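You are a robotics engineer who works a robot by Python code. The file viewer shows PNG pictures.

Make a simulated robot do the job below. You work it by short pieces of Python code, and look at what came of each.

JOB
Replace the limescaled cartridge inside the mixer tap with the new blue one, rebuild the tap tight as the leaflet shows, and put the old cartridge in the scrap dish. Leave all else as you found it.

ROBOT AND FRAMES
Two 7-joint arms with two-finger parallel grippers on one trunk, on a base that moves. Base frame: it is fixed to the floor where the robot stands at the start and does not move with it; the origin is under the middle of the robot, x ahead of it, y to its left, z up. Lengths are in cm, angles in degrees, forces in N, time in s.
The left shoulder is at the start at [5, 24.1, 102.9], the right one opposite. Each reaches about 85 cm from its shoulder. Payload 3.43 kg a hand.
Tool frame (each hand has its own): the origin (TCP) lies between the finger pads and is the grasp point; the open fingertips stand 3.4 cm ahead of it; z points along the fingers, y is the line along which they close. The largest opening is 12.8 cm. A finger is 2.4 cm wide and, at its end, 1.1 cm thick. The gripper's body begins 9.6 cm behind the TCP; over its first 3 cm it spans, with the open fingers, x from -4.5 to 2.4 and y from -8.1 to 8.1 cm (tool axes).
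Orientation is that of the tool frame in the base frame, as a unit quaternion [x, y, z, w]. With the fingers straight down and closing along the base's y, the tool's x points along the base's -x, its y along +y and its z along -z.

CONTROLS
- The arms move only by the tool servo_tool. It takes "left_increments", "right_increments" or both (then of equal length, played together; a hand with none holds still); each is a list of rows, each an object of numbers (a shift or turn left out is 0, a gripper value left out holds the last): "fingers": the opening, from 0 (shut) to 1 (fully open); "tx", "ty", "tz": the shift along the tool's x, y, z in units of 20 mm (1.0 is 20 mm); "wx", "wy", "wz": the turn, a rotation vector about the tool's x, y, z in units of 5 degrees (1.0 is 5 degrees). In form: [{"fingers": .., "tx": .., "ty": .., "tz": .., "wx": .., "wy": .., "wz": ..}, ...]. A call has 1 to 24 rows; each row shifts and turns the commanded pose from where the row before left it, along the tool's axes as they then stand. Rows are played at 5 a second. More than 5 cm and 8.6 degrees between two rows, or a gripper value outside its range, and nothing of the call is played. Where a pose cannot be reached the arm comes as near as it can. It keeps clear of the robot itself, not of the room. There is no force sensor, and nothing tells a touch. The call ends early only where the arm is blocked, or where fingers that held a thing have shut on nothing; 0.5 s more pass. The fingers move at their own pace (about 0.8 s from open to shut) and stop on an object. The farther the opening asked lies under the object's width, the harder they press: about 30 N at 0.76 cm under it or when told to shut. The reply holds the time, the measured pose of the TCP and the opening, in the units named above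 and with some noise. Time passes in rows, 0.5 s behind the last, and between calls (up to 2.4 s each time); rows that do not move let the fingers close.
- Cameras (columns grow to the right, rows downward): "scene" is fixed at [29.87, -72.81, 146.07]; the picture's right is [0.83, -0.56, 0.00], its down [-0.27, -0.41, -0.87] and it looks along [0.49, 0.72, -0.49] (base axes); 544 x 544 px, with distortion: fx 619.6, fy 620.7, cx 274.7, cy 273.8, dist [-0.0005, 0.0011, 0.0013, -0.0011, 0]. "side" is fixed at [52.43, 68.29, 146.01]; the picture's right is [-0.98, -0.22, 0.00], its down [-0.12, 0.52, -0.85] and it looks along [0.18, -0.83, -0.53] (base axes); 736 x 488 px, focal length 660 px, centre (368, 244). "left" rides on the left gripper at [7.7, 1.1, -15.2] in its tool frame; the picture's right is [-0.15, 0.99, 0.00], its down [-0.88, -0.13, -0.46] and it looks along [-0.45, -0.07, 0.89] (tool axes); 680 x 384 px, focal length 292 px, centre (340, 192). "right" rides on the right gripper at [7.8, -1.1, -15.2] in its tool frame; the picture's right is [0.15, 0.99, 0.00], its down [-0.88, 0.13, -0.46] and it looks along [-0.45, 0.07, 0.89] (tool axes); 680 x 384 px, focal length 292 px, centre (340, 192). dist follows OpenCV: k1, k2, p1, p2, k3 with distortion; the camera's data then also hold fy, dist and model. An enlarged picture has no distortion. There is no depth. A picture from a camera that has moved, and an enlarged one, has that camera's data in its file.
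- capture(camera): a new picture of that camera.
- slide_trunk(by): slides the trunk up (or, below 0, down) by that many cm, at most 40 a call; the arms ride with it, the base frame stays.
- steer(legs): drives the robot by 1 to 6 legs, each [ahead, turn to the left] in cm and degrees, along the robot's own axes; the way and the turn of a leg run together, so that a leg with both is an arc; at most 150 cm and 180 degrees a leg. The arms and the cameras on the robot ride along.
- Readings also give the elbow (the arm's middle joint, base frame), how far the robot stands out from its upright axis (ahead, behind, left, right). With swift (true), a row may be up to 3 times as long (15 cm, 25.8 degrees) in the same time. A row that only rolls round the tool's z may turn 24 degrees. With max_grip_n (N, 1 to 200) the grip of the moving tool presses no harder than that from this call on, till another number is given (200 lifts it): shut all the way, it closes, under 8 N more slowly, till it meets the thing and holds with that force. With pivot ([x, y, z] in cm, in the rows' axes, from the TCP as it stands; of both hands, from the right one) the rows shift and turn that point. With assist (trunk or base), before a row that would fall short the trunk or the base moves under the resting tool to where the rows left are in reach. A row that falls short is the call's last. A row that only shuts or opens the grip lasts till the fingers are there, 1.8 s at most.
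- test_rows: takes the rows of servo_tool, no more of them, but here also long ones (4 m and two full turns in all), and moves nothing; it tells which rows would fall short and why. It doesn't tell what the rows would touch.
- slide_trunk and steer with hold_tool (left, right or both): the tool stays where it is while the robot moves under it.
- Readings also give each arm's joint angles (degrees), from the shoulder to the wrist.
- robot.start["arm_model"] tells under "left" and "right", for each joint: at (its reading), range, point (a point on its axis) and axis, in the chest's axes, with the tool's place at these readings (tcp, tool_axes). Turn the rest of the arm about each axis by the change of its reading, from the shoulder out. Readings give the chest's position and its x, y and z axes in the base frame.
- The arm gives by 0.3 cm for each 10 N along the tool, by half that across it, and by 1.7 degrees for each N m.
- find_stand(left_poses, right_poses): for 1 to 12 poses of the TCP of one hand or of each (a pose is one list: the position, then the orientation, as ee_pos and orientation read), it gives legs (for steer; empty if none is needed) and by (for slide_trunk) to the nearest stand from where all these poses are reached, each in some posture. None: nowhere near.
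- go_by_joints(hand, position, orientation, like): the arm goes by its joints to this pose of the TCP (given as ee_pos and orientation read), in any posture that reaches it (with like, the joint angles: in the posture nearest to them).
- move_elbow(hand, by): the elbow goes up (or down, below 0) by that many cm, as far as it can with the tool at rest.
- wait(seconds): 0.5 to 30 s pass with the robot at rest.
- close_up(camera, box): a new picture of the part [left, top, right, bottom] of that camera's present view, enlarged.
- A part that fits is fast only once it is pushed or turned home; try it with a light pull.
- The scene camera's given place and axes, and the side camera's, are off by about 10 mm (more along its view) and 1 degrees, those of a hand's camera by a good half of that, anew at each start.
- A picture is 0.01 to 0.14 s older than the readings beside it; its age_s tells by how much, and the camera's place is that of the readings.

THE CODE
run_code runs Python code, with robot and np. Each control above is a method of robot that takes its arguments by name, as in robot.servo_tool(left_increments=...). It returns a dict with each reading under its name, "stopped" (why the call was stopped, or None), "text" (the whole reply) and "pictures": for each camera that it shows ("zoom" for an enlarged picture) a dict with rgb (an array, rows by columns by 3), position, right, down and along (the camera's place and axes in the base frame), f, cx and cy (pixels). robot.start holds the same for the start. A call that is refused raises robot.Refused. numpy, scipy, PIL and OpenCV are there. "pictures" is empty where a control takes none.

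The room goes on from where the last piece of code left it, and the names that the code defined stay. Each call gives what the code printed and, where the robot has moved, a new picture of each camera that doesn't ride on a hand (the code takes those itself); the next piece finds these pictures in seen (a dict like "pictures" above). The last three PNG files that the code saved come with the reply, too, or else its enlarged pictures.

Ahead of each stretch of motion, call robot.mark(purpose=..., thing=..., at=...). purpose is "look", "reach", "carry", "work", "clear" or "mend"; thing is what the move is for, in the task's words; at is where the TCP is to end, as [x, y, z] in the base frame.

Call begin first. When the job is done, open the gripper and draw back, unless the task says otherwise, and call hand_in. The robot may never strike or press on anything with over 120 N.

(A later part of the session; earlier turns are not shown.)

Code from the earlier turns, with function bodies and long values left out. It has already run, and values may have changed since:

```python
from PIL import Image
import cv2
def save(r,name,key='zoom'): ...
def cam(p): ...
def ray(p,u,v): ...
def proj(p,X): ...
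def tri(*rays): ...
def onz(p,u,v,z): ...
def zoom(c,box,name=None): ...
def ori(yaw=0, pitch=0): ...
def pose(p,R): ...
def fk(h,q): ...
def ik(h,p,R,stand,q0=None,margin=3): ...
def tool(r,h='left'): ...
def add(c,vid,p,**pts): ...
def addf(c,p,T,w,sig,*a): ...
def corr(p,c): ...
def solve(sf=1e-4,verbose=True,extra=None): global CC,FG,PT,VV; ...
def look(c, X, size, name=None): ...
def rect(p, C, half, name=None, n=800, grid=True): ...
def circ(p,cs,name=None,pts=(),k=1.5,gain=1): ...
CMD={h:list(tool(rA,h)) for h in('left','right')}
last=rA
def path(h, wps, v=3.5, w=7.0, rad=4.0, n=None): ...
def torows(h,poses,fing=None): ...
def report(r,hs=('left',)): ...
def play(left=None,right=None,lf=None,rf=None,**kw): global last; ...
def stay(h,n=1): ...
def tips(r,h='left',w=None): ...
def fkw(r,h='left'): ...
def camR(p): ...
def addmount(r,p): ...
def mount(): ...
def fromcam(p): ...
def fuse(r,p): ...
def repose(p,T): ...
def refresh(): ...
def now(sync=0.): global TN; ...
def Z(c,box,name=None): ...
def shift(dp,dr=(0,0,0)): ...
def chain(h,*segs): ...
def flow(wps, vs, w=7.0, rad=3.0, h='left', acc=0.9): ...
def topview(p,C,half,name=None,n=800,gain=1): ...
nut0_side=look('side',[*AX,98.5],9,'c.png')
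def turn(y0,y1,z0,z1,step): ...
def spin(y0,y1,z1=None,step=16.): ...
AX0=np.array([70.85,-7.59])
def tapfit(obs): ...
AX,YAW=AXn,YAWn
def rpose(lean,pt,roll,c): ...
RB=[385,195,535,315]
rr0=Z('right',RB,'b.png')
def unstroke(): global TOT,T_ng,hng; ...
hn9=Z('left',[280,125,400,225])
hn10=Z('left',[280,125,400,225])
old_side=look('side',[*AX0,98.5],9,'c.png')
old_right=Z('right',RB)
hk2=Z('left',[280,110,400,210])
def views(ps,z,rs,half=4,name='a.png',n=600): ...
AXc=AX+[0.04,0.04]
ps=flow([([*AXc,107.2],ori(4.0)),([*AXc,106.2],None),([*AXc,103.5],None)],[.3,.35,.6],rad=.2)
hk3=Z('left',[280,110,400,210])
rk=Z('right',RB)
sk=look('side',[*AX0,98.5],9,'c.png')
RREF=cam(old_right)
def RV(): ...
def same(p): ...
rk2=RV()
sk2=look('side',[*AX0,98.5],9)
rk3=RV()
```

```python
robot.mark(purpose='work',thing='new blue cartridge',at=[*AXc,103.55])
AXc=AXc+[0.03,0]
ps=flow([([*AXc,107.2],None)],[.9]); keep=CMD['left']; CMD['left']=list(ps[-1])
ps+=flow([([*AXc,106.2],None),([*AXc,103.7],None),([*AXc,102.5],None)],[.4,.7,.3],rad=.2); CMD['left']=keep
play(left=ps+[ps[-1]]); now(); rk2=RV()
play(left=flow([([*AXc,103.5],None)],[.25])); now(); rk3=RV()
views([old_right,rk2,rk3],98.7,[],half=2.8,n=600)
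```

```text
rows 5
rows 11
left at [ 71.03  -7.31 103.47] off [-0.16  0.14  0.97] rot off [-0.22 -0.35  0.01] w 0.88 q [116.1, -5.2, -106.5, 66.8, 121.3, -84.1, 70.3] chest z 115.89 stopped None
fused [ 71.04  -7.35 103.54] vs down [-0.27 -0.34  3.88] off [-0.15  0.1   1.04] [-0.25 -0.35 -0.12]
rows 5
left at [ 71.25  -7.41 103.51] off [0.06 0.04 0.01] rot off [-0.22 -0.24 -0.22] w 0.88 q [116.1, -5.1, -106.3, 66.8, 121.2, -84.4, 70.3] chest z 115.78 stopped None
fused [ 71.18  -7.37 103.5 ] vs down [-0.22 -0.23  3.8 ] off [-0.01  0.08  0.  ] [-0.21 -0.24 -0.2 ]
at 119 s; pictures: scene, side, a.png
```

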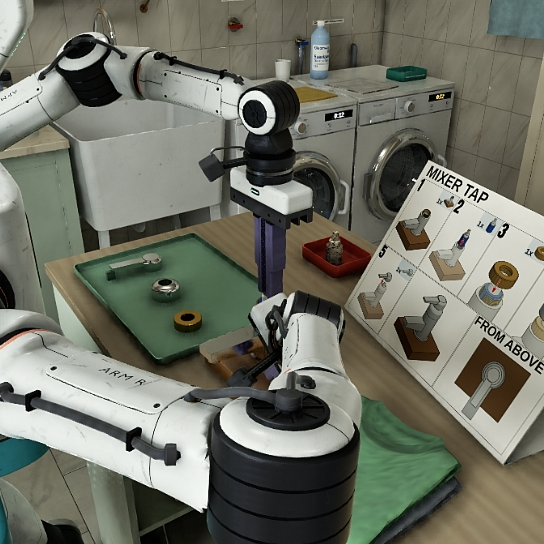

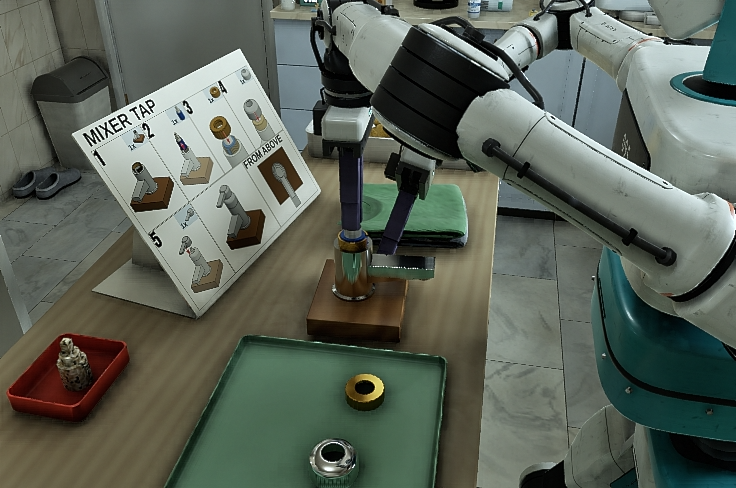

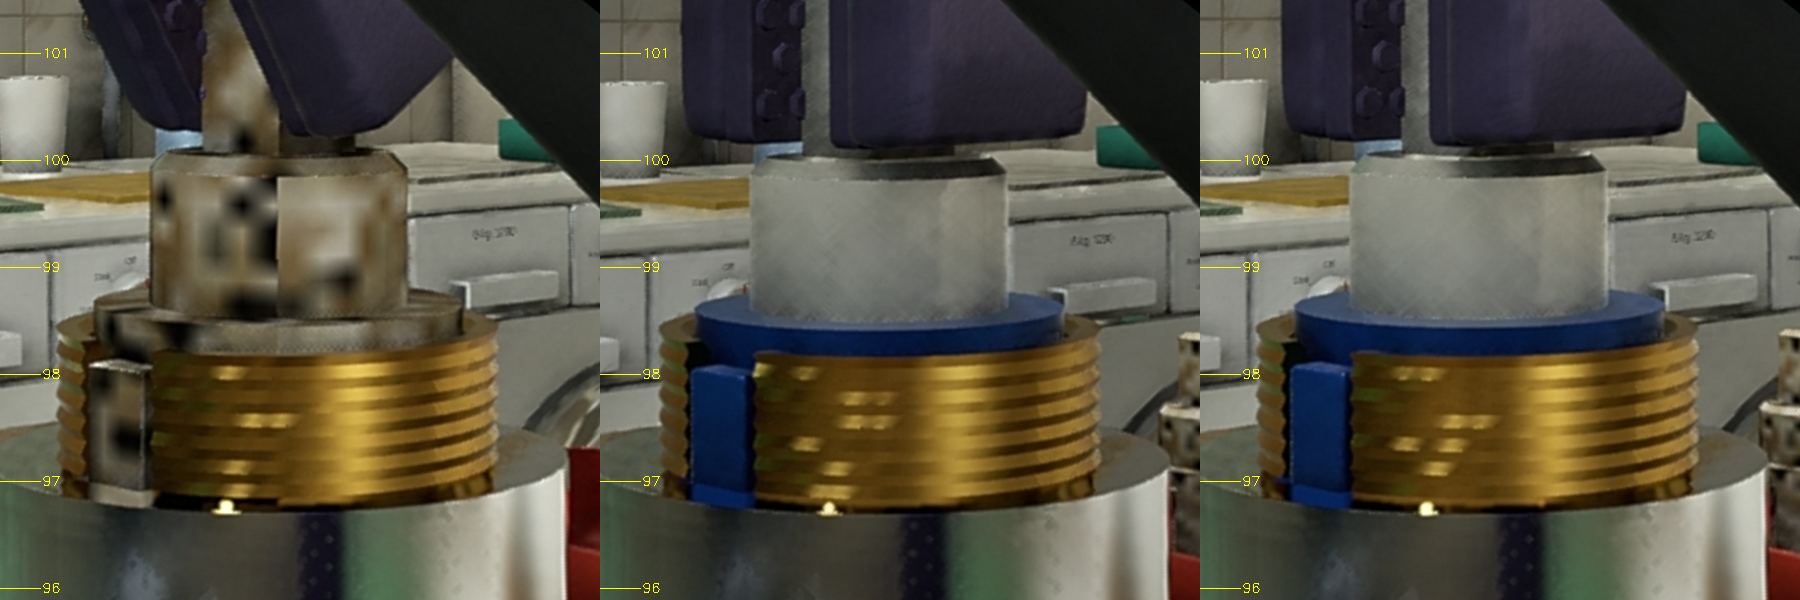

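```python
NTm=np.array([65.47,10.48]); CVm=np.array([66.6,21.9]); LVm=np.array([68.65,33.72])
i=[circ(look(c,[*NTm,87.5],8),[(*NTm,86.4,2.45),(*NTm,88.03,1.27),(*NTm,87.95,2.45)],k=1.3) for c in('scene','side')]
Image.fromarray(np.hstack([i[0][:634],i[1]])).save('a.png')
i=[circ(look(c,[*CVm,88],8),[(*CVm,86.4,2.72),(*CVm,89.25,1.28)],k=1.3) for c in('scene','side')]
Image.fromarray(np.hstack([i[0][:634],i[1]])).save('b.png')
Image.fromarray(np.vstack([hn9['rgb'],hn10['rgb']])).save('c.png')
```

```text
at 119 s; pictures: a.png, b.png, c.png
```

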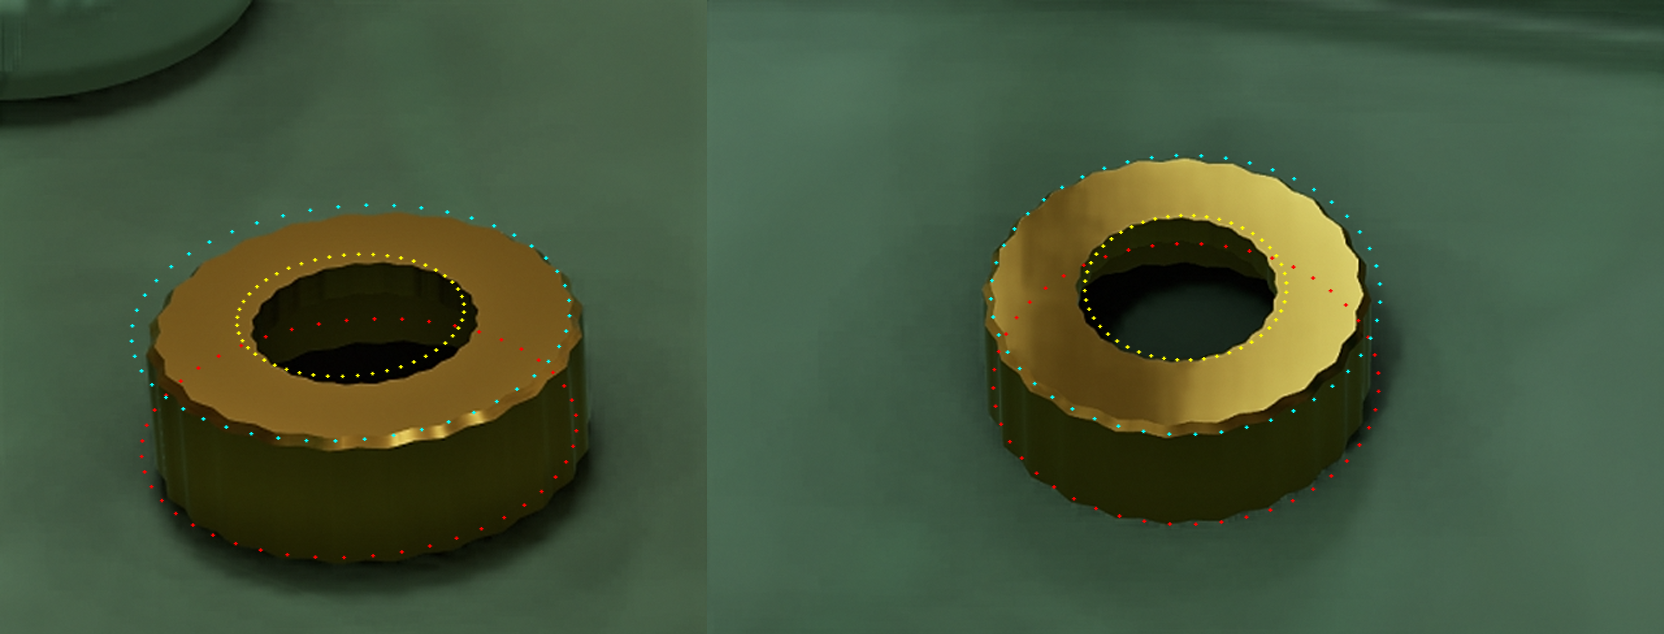

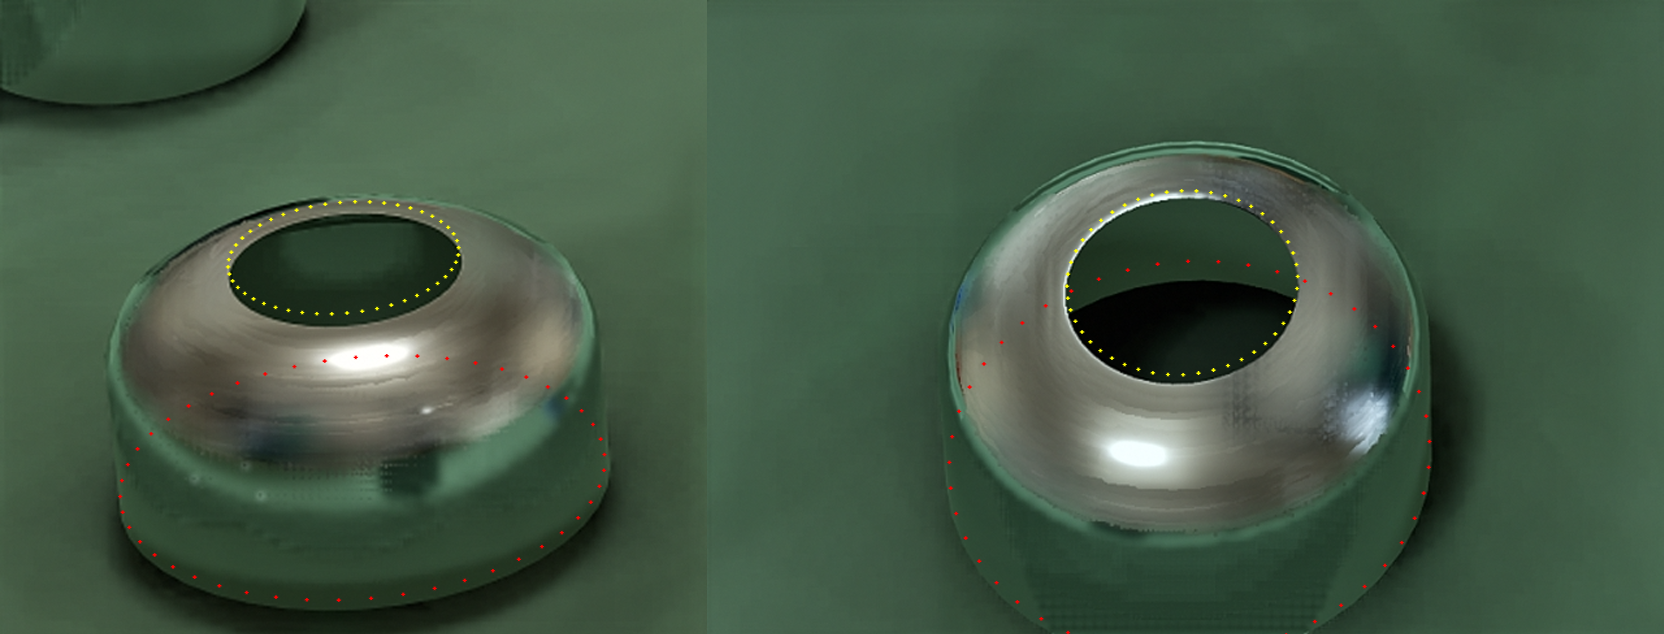

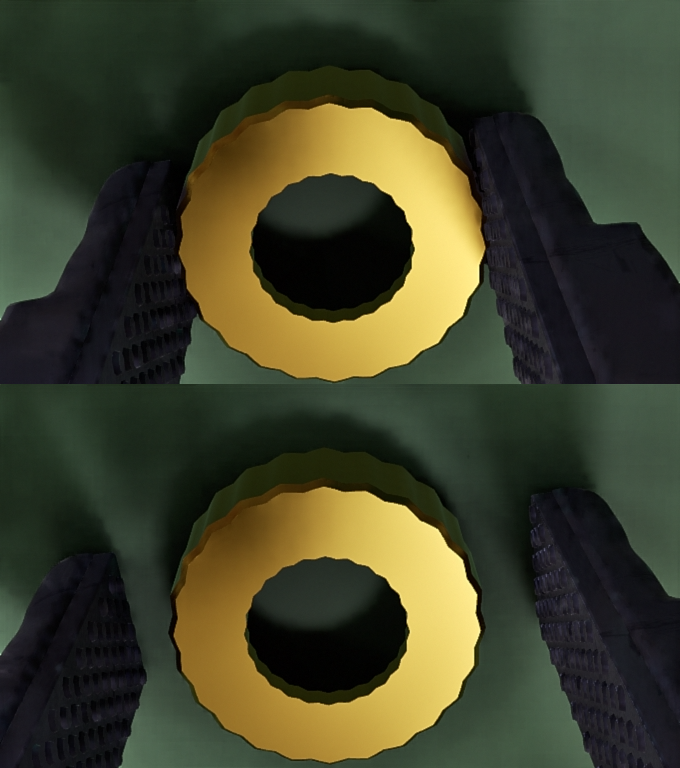

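```python
robot.mark(purpose='clear',thing='new blue cartridge',at=[*AX,108])
play(left=stay('left'),lf={0:3.5}); now(); rk4=RV()
NTm=np.array([65.56,10.42])
robot.mark(purpose='reach',thing='brass nut',at=[*NTm,89.9])
ps=flow([([*AXc,109],None),([67,6,105],ori(30)),([*NTm,97],ori(47)),([*NTm,89.92],None)],[2,3.5,3.5,2])
play(left=ps,lf={4:6.6}); now()
def toolcirc(p,cs,name,**k):
    q=dict(p); q['position']=TN[1].inv().apply(p['position']-TN[0])
    for a in('right','down','along'): q[a]=TN[1].inv().apply(np.array(p[a]))
    circ(q,cs,name,**k); return q
hn11=Z('left',[280,125,400,225]); toolcirc(hn11,[(0,0,1.93,1.27),(0,0,2.0,2.42)],'a.png')
rk5=RV(); views([old_right,rk4,rk5],99.2,[],half=2.8,n=600,name='b.png')
```

```text
left at [ 71.17  -7.39 103.65] off [-0.02  0.06  0.15] rot off [ 0.23  0.12 -0.22] w 3.46 q [116.0, -5.5, -106.3, 66.1, 121.4, -85.0, 70.0] chest z 115.8 stopped None
fused [ 71.11  -7.42 103.59] vs down [0.18 0.1  3.77] off [-0.08  0.03  0.09] [ 0.18  0.11 -0.23]
rows 16
left at [65.44 10.45 89.86] off [-0.12  0.03 -0.06] rot off [-0.05  0.11 -0.23] w 6.61 q [117.2, 23.3, -126.9, 109.7, 108.1, -59.4, 119.8] chest z 115.79 stopped None
fused [65.44 10.47 89.86] vs down [-0.05  0.14 46.77] off [-0.12  0.05 -0.06] [-0.1   0.1  -0.23]
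at 123 s; pictures: scene, side, a.png, b.png
```

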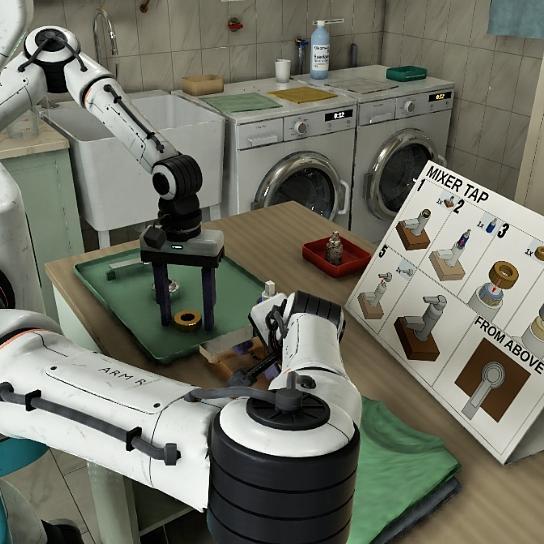

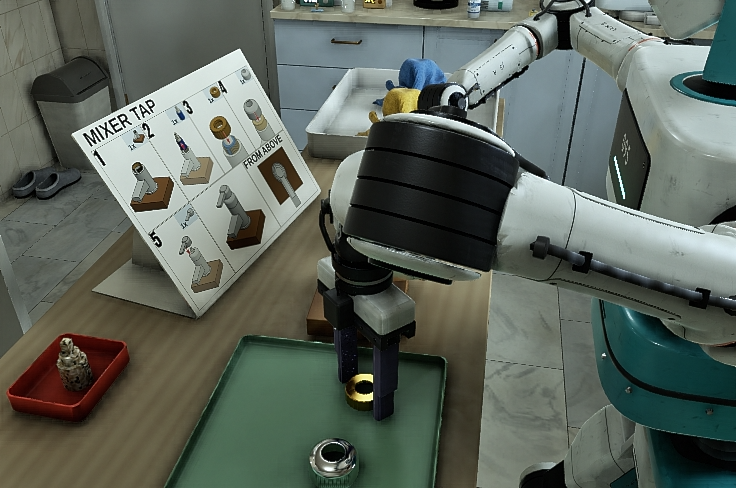

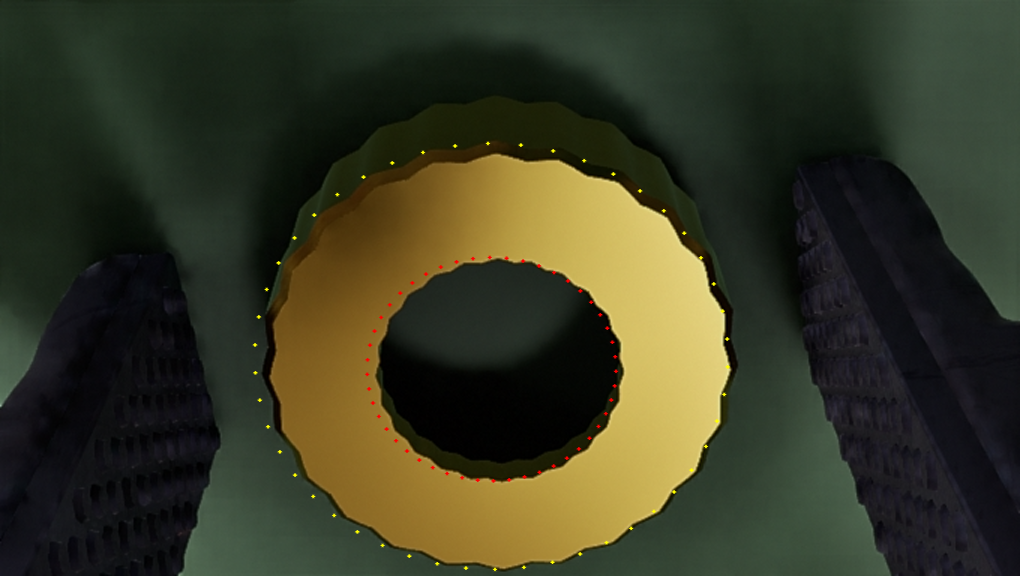

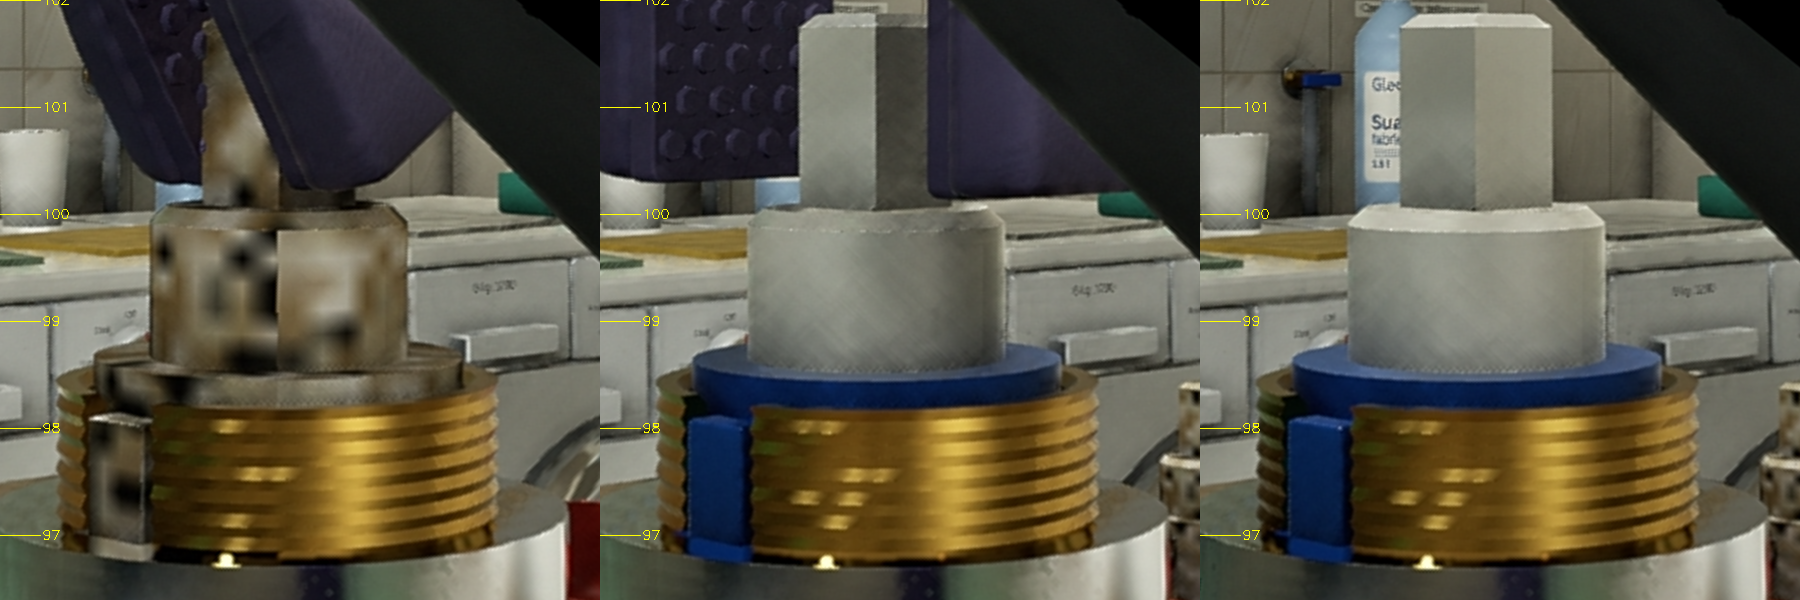

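```python
play(left=stay('left'),lf={0:0}); T_np=now(); hn12=Z('left',[280,125,400,225])
robot.mark(purpose='carry',thing='brass nut',at=[*AX,101.3])
shift([-0.06,0.03,0])
ps=flow([([*NTm,98],None),([67,5,107],ori(72)),([*AX,109.5],ori(92)),([*AX,106],None),([*AX,102.7],None)],[3,3.5,3.5,2,1.1],rad=2.5)
play(left=ps); now(); hn13=Z('left',[280,125,400,225]); Image.fromarray(np.vstack([hn12['rgb'],hn13['rgb']])).save('b.png')
views([look('side',[*AX0,98.5],9),RV()],99.3,[2.45,2.68],n=700)
```

```text
left at [65.47 10.45 89.87] off [-0.09  0.03 -0.05] rot off [-0.11 -0.05 -0.33] w 4.72 q [117.3, 23.3, -126.9, 109.8, 107.8, -59.3, 120.0] chest z 115.79 stopped None
fused [65.51 10.41 89.88] vs down [-0.17 -0.08 46.71] off [-0.05 -0.01 -0.04] [-0.12 -0.14 -0.29]
rows 18
left at [ 70.96  -7.44 102.89] off [-0.16  0.05  0.19] rot off [ 0.08 -0.08 -0.22] w 4.72 q [123.6, -8.6, -119.2, 67.3, 135.1, -76.7, 153.0] chest z 115.91 stopped None
fused [ 71.01  -7.45 102.82] vs down [-0.05 -0.12 91.78] off [-0.11  0.04  0.12] [ 0.05 -0.1  -0.22]
at 129 s; pictures: scene, side, b.png, a.png
```

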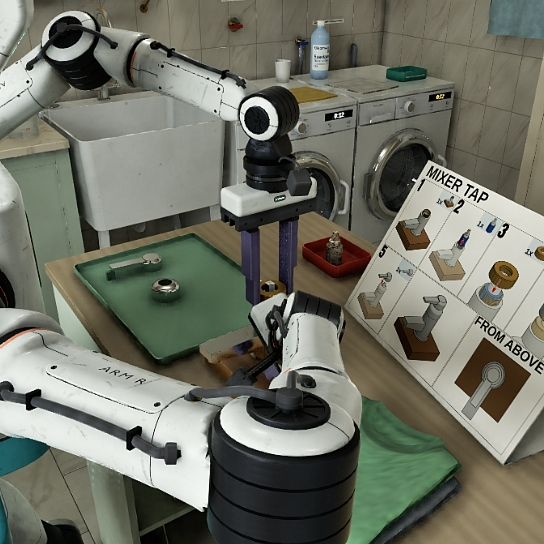

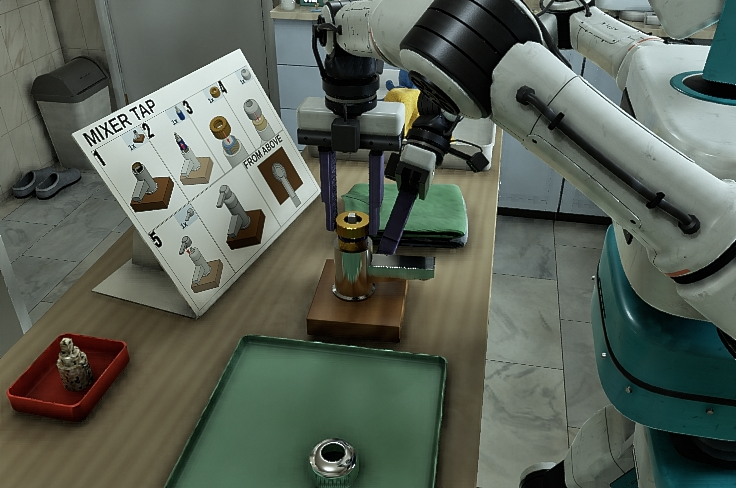

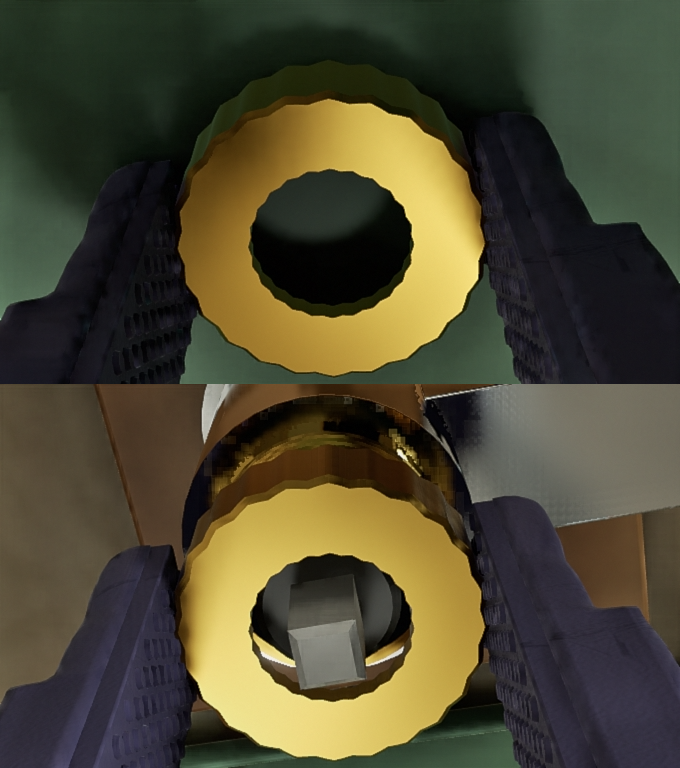

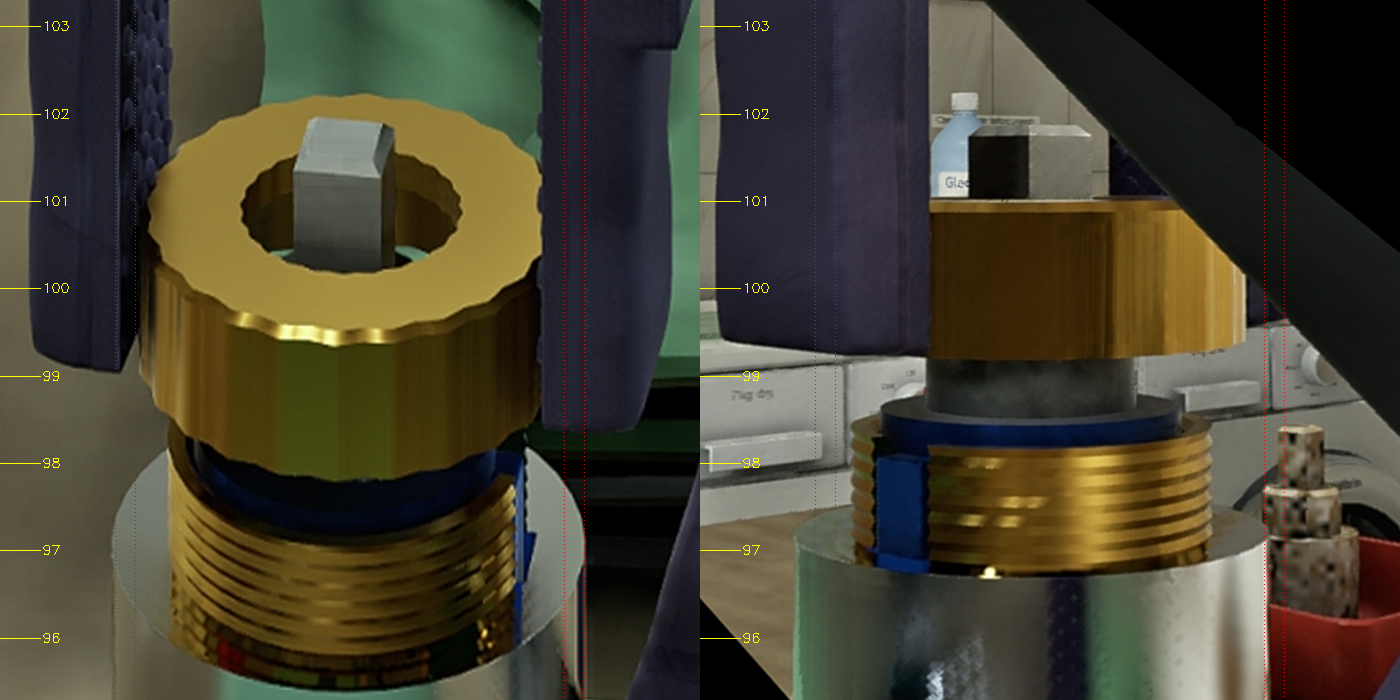

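```python
shift([-0.06,-0.06,0.08])
play(left=flow([([*AX,102.55],None),([*AX,101.1],None)],[.2,.35],rad=.1)); now(); hn14=Z('left',[280,125,400,225],'b.png')
views([look('side',[*AX0,98.5],9),RV()],99.3,[2.45,2.68],n=700)
```

```text
rows 6
left at [ 71.11  -7.35 101.25] off [-0.01  0.14  0.15] rot off [ 0.16  0.   -0.22] w 4.72 q [122.1, -8.8, -119.8, 67.8, 134.1, -75.2, 153.4] chest z 115.91 stopped None
fused [ 71.09  -7.42 101.29] vs down [ 0.1  -0.06 91.74] off [-0.03  0.07  0.19] [ 0.1   0.03 -0.26]
at 130 s; pictures: scene, side, b.png, a.png
```

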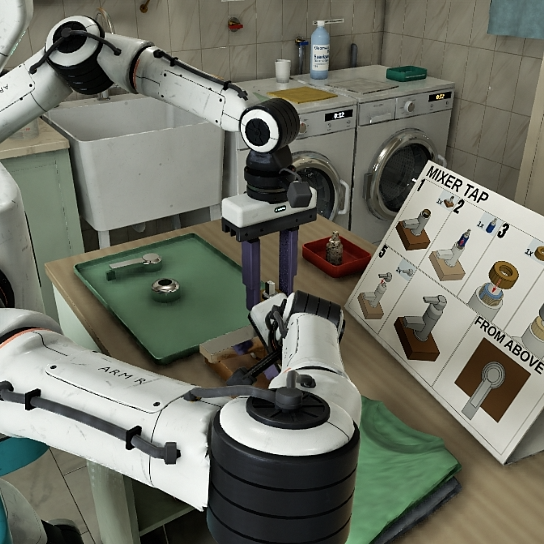

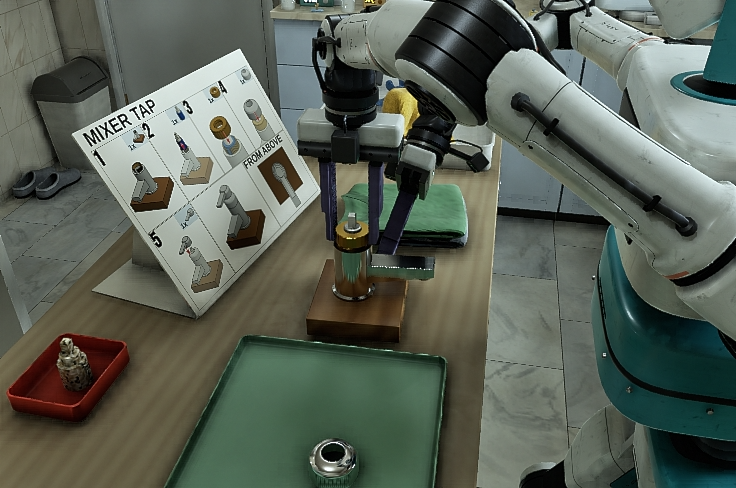

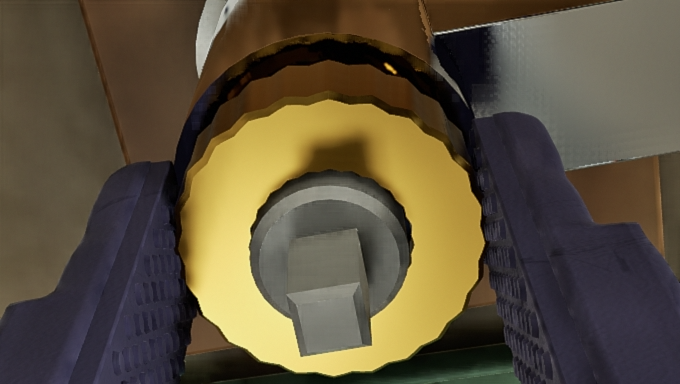

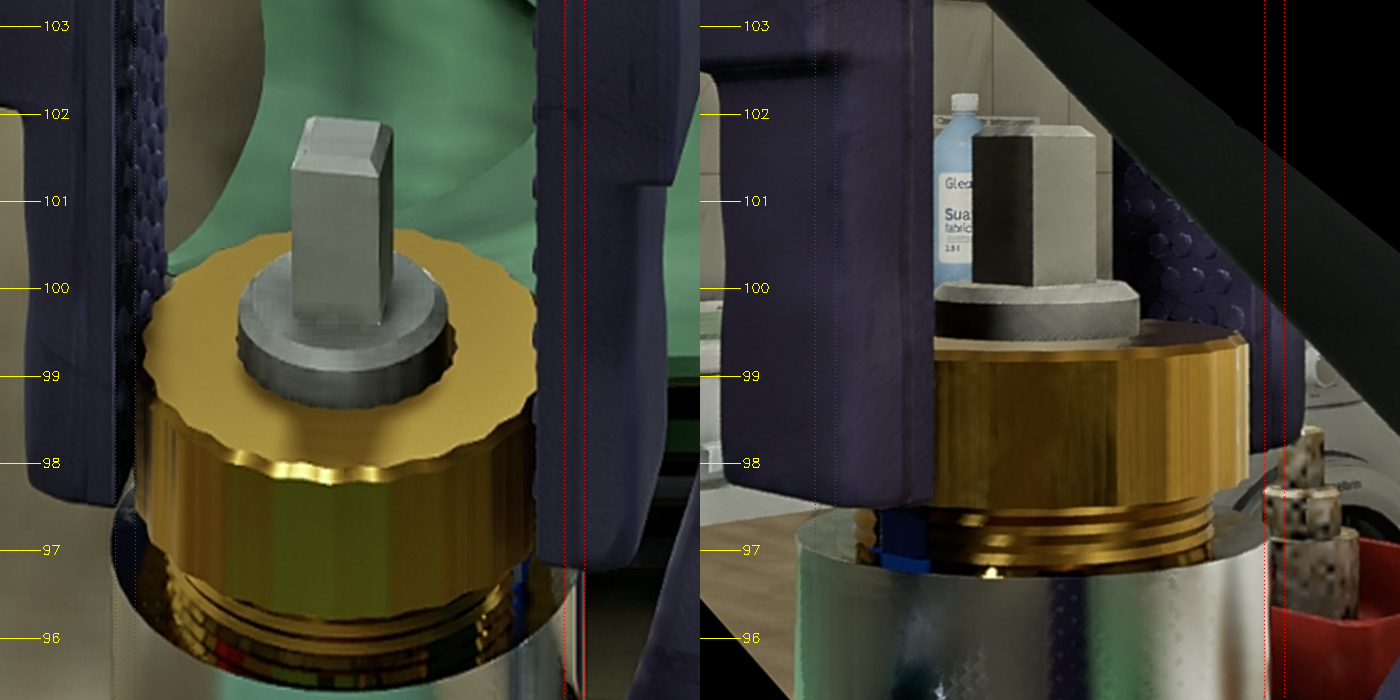

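```python
NV=[('start',RV(),look('side',[*AX0,98.5],9))]
robot.mark(purpose='work',thing='brass nut',at=[*AX,100.85])
play(left=spin(92,-223,100.8,step=16)); ON=315; now(); hn15=Z('left',[280,125,400,225]); Image.fromarray(np.vstack([hn14['rgb'],hn15['rgb']])).save('b.png')
NV.append((ON,RV(),look('side',[*AX0,98.5],9)))
views([NV[0][1],NV[-1][1],same(rr0)],98.5,[],half=3,n=600)
```

```text
left at [ 71.17  -7.37 101.19] off [0.05 0.12 0.39] rot off [0.   0.   0.04] w 4.72 q [102.0, -3.4, -90.1, 67.9, 101.6, -93.8, -151.4] chest z 115.95 stopped None
fused [ 71.05  -7.45 101.19] vs down [  0.04  -0.03 137.04] off [-0.07  0.04  0.39] [0.03 0.02 0.04]
at 135 s; pictures: scene, side, b.png, a.png
```

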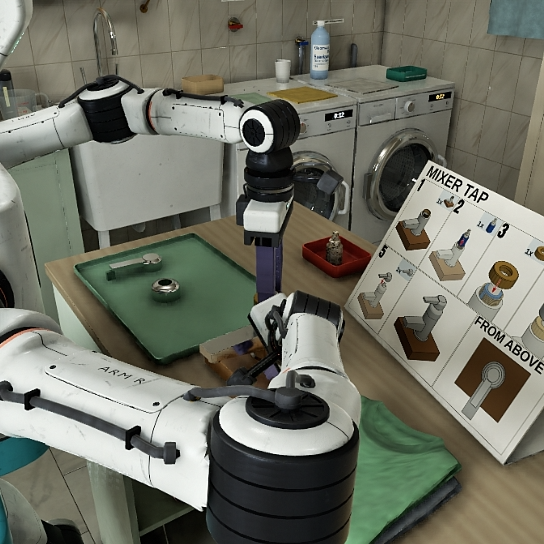

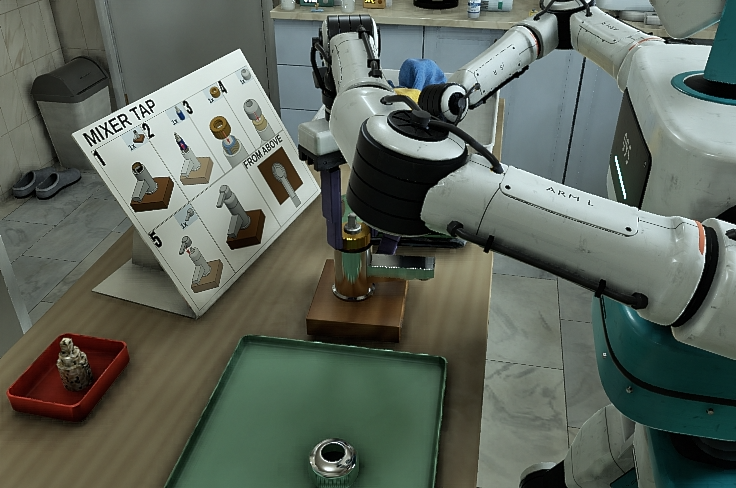

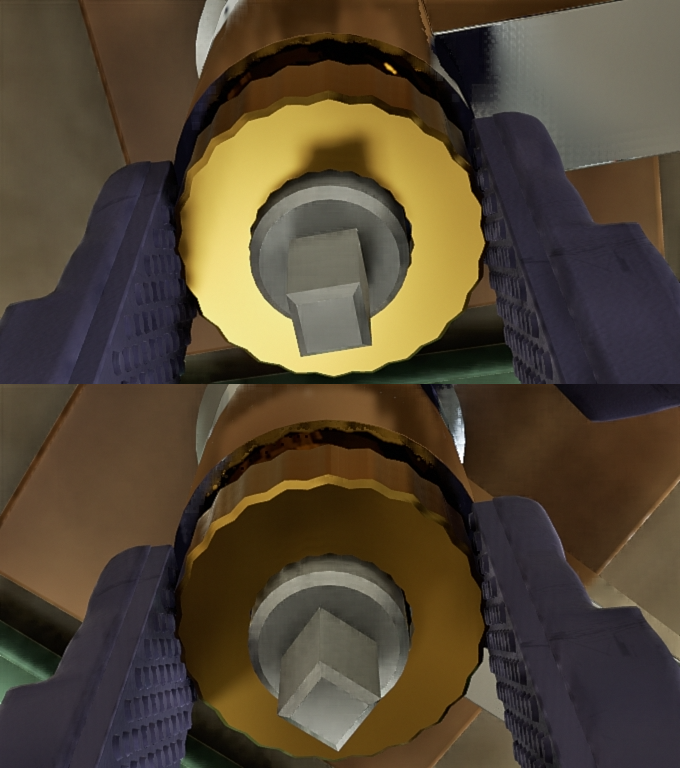

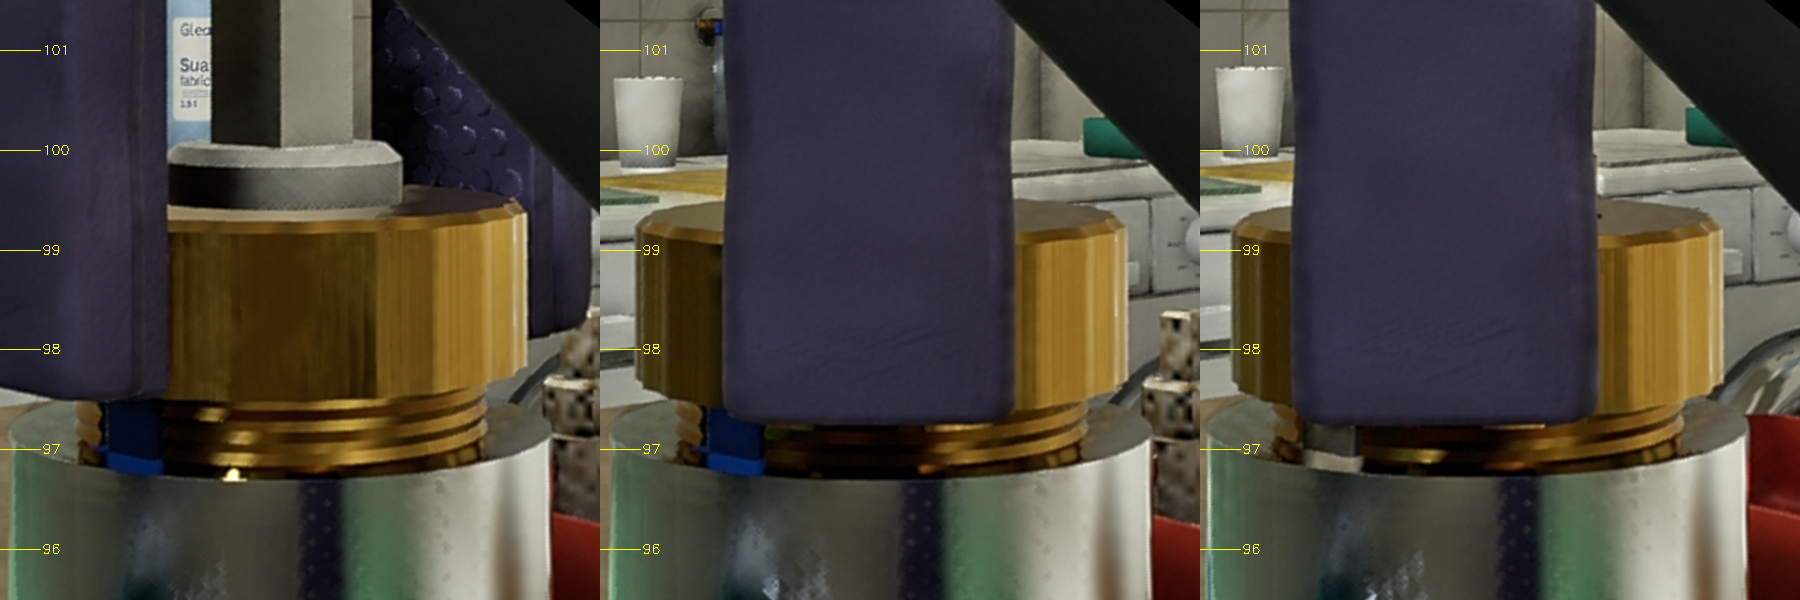

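```python
def onstroke(y0=92,y1=-223,yfrom=-223,step=18):
    global ON,hng
    z=100.87+(1080-ON)/360*0.15-0.03
    ps=[(np.r_[AX,z-0.08],ori(yfrom))]*2; keep=CMD['left']; CMD['left']=list(ps[0]); ps=ps+spin(yfrom,y0,z,step=22); CMD['left']=keep
    play(left=ps+[ps[-1]]*2,lf={1:6.4,len(ps)+1:0}); T0=now(); hng=Z('left',[280,125,400,225]); NV.append((ON,RV(),look('side',[*AX0,98.5],9)))
    play(left=spin(y0,y1,z-(y0-y1)/360*.15-.08,step=step)); ON+=y0-y1; T=now(); NV.append((ON,RV(),look('side',[*AX0,98.5],9)))
    print('ON',ON,'drop',T0[0][2]-T[0][2]); return np.vstack([hng['rgb'],Z('left',[280,125,400,225])['rgb']])
i1=onstroke(); i2=onstroke()
Image.fromarray(np.hstack([i1,i2])).save('b.png')
views([NV[2][1],NV[4][1],NV[5][1]],98.5,[],half=3,n=600); print(last['right_ee_pos'])
```

```text
left at [ 71.12  -7.57 101.13] off [ 0.   -0.08 -0.03] rot off [-0.16  0.16 -0.06] w 4.83 q [122.1, -8.7, -119.8, 67.9, 134.2, -75.1, 153.7] chest z 115.79 stopped None
fused [ 71.07  -7.48 101.18] vs down [-0.02  0.15 91.98] off [-0.05  0.01  0.02] [-0.11  0.08 -0.02]
left at [ 71.07  -7.45 100.99] off [-0.05  0.04  0.04] rot off [-0.04 -0.11 -0.54] w 4.83 q [101.9, -3.4, -90.2, 68.1, 101.4, -93.5, -151.8] chest z 116.04 stopped None
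fused [ 71.05  -7.46 101.08] vs down [ -0.12   0.03 136.47] off [-0.07  0.03  0.13] [-0.06 -0.08 -0.53]
ON 630 drop 0.09968227332765878
left at [ 71.11  -7.46 101.01] off [-0.01  0.03 -0.02] rot off [-0.16  0.16 -0.06] w 4.68 q [120.5, -8.1, -118.0, 68.0, 131.8, -75.7, 154.7] chest z 116.04 stopped None
fused [ 71.06  -7.48 101.01] vs down [-0.01  0.34 91.96] off [-0.06  0.01 -0.02] [-0.22  0.2  -0.04]
left at [ 71.27  -7.46 100.86] off [0.15 0.03 0.04] rot off [-0.26 -0.02 -0.43] w 4.68 q [101.1, -3.2, -89.3, 68.3, 100.4, -93.9, -151.7] chest z 116.02 stopped None
fused [ 71.14  -7.49 100.88] vs down [ -0.12   0.26 136.5 ] off [ 0.02 -0.    0.07] [-0.22 -0.01 -0.5 ]
ON 945 drop 0.12750952312478603
[67.53, -14.52, 92.59]
at 154 s; pictures: scene, side, b.png, a.png
```

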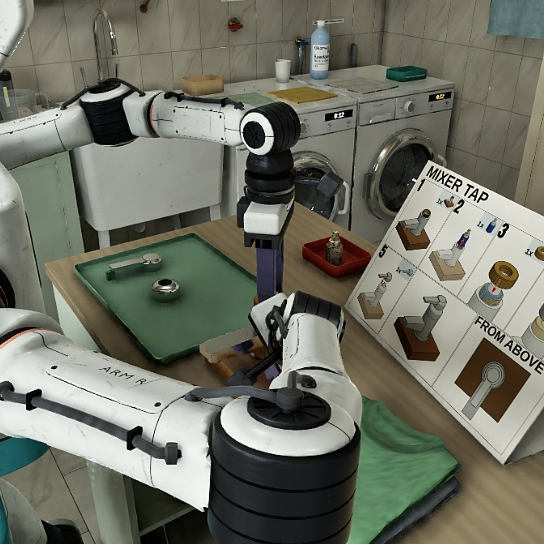

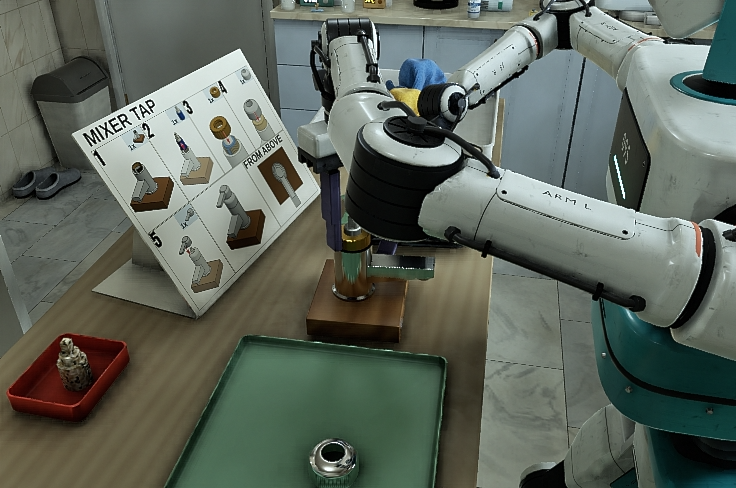

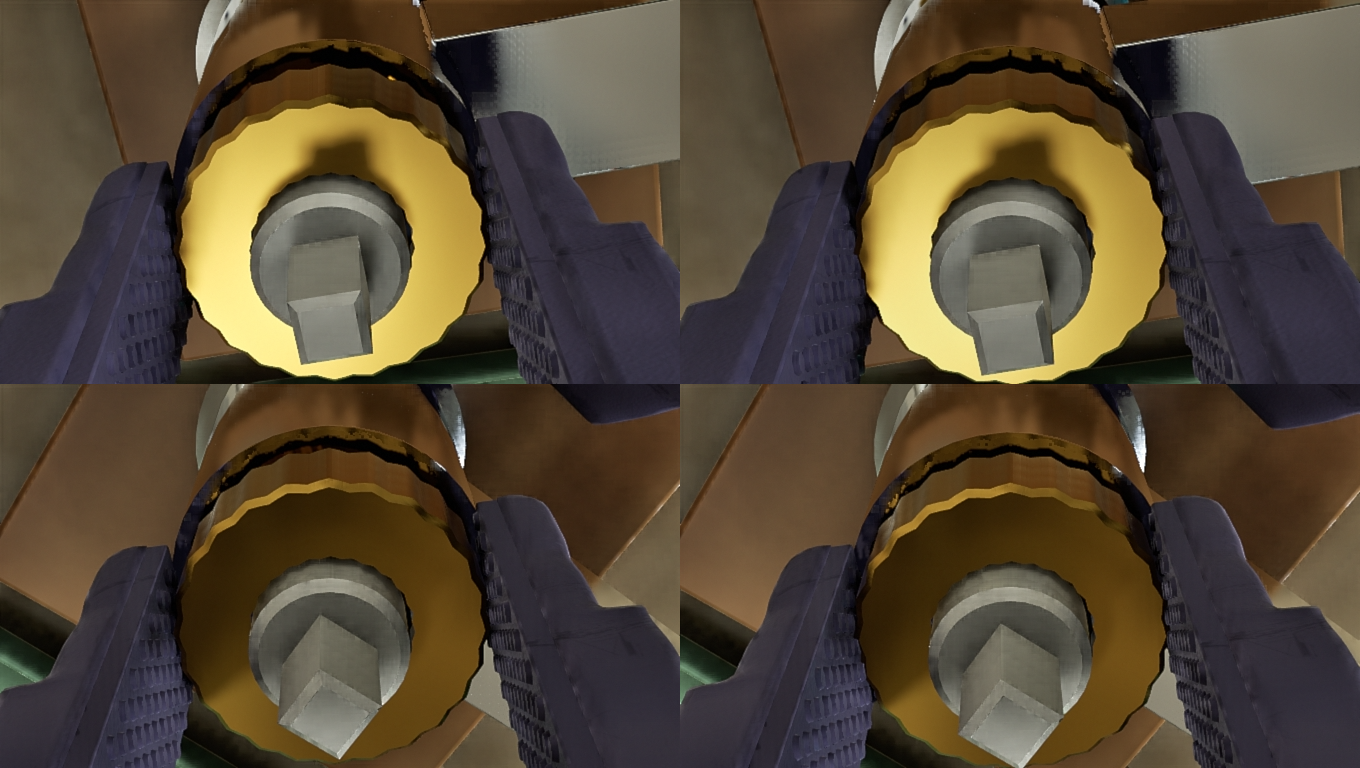

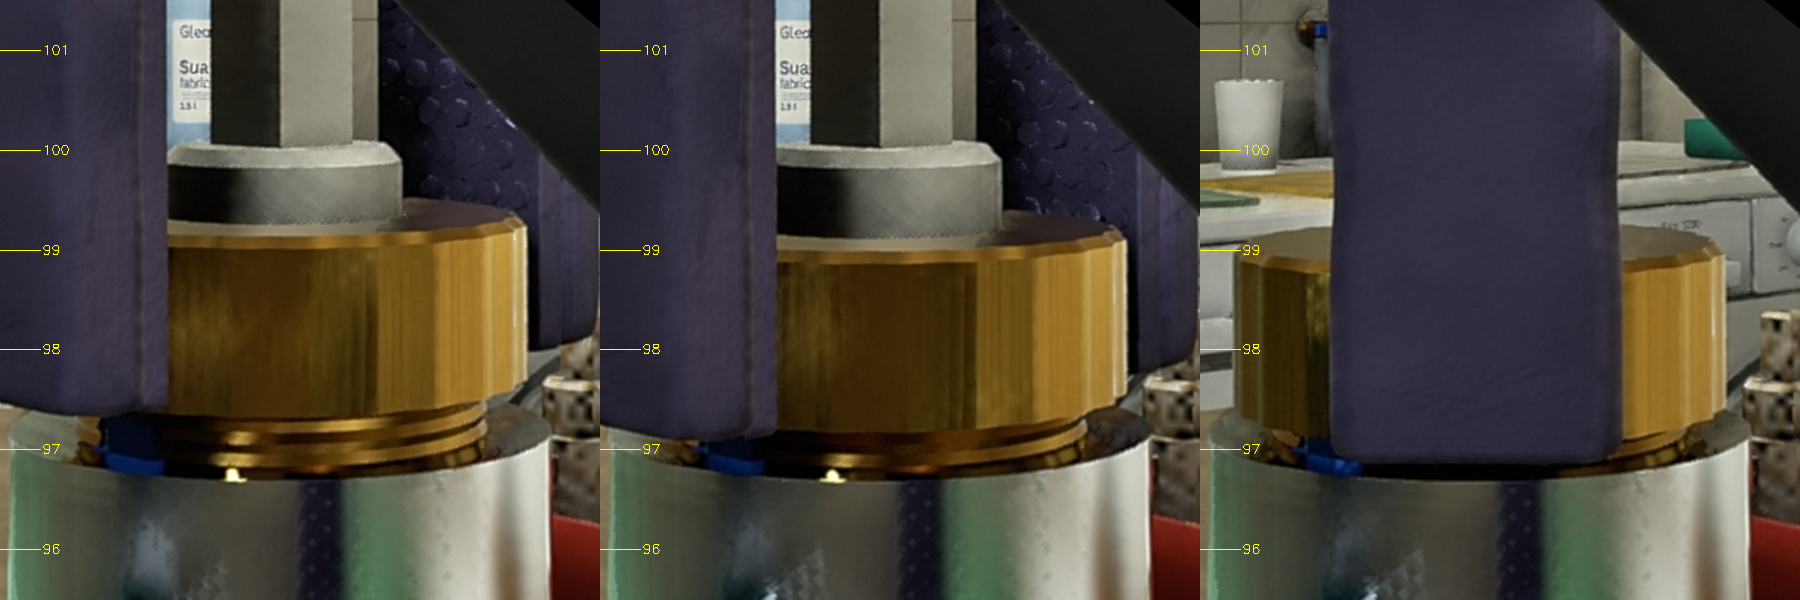

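```python
shift([0,0,-0.05])
i1=onstroke(92,-38,step=12)
Image.fromarray(i1).save('b.png')
def crop(p,dx=0): return cv2.resize(p['rgb'][150:400,200+dx:520+dx],None,fx=2,fy=2,interpolation=cv2.INTER_CUBIC)
Image.fromarray(np.hstack([crop(nut0_side,17),crop(NV[-2][2]),crop(NV[-1][2])])).save('a.png'); print(last['right_ee_pos'])
```

```text
left at [ 71.17  -7.57 101.05] off [ 0.05 -0.08  0.15] rot off [-0.08  0.08 -0.06] w 4.86 q [120.7, -8.1, -118.2, 68.1, 131.9, -75.6, 154.7] chest z 115.74 stopped None
fused [ 71.13  -7.5  100.94] vs down [-0.05  0.19 91.97] off [ 0.01 -0.01  0.05] [-0.15  0.08 -0.03]
left at [ 71.05  -7.28 100.88] off [-0.07  0.21  0.12] rot off [0.04 0.11 0.08] w 4.86 q [110.8, -4.3, -103.3, 68.3, 115.0, -84.8, 30.8] chest z 115.86 stopped None
fused [ 71.05  -7.35 100.92] vs down [  0.04   0.1  -37.97] off [-0.07  0.14  0.15] [0.07 0.08 0.03]
ON 1075 drop 0.026480370374088125
[67.52, -14.51, 92.59]
at 162 s; pictures: scene, side, b.png, a.png
```

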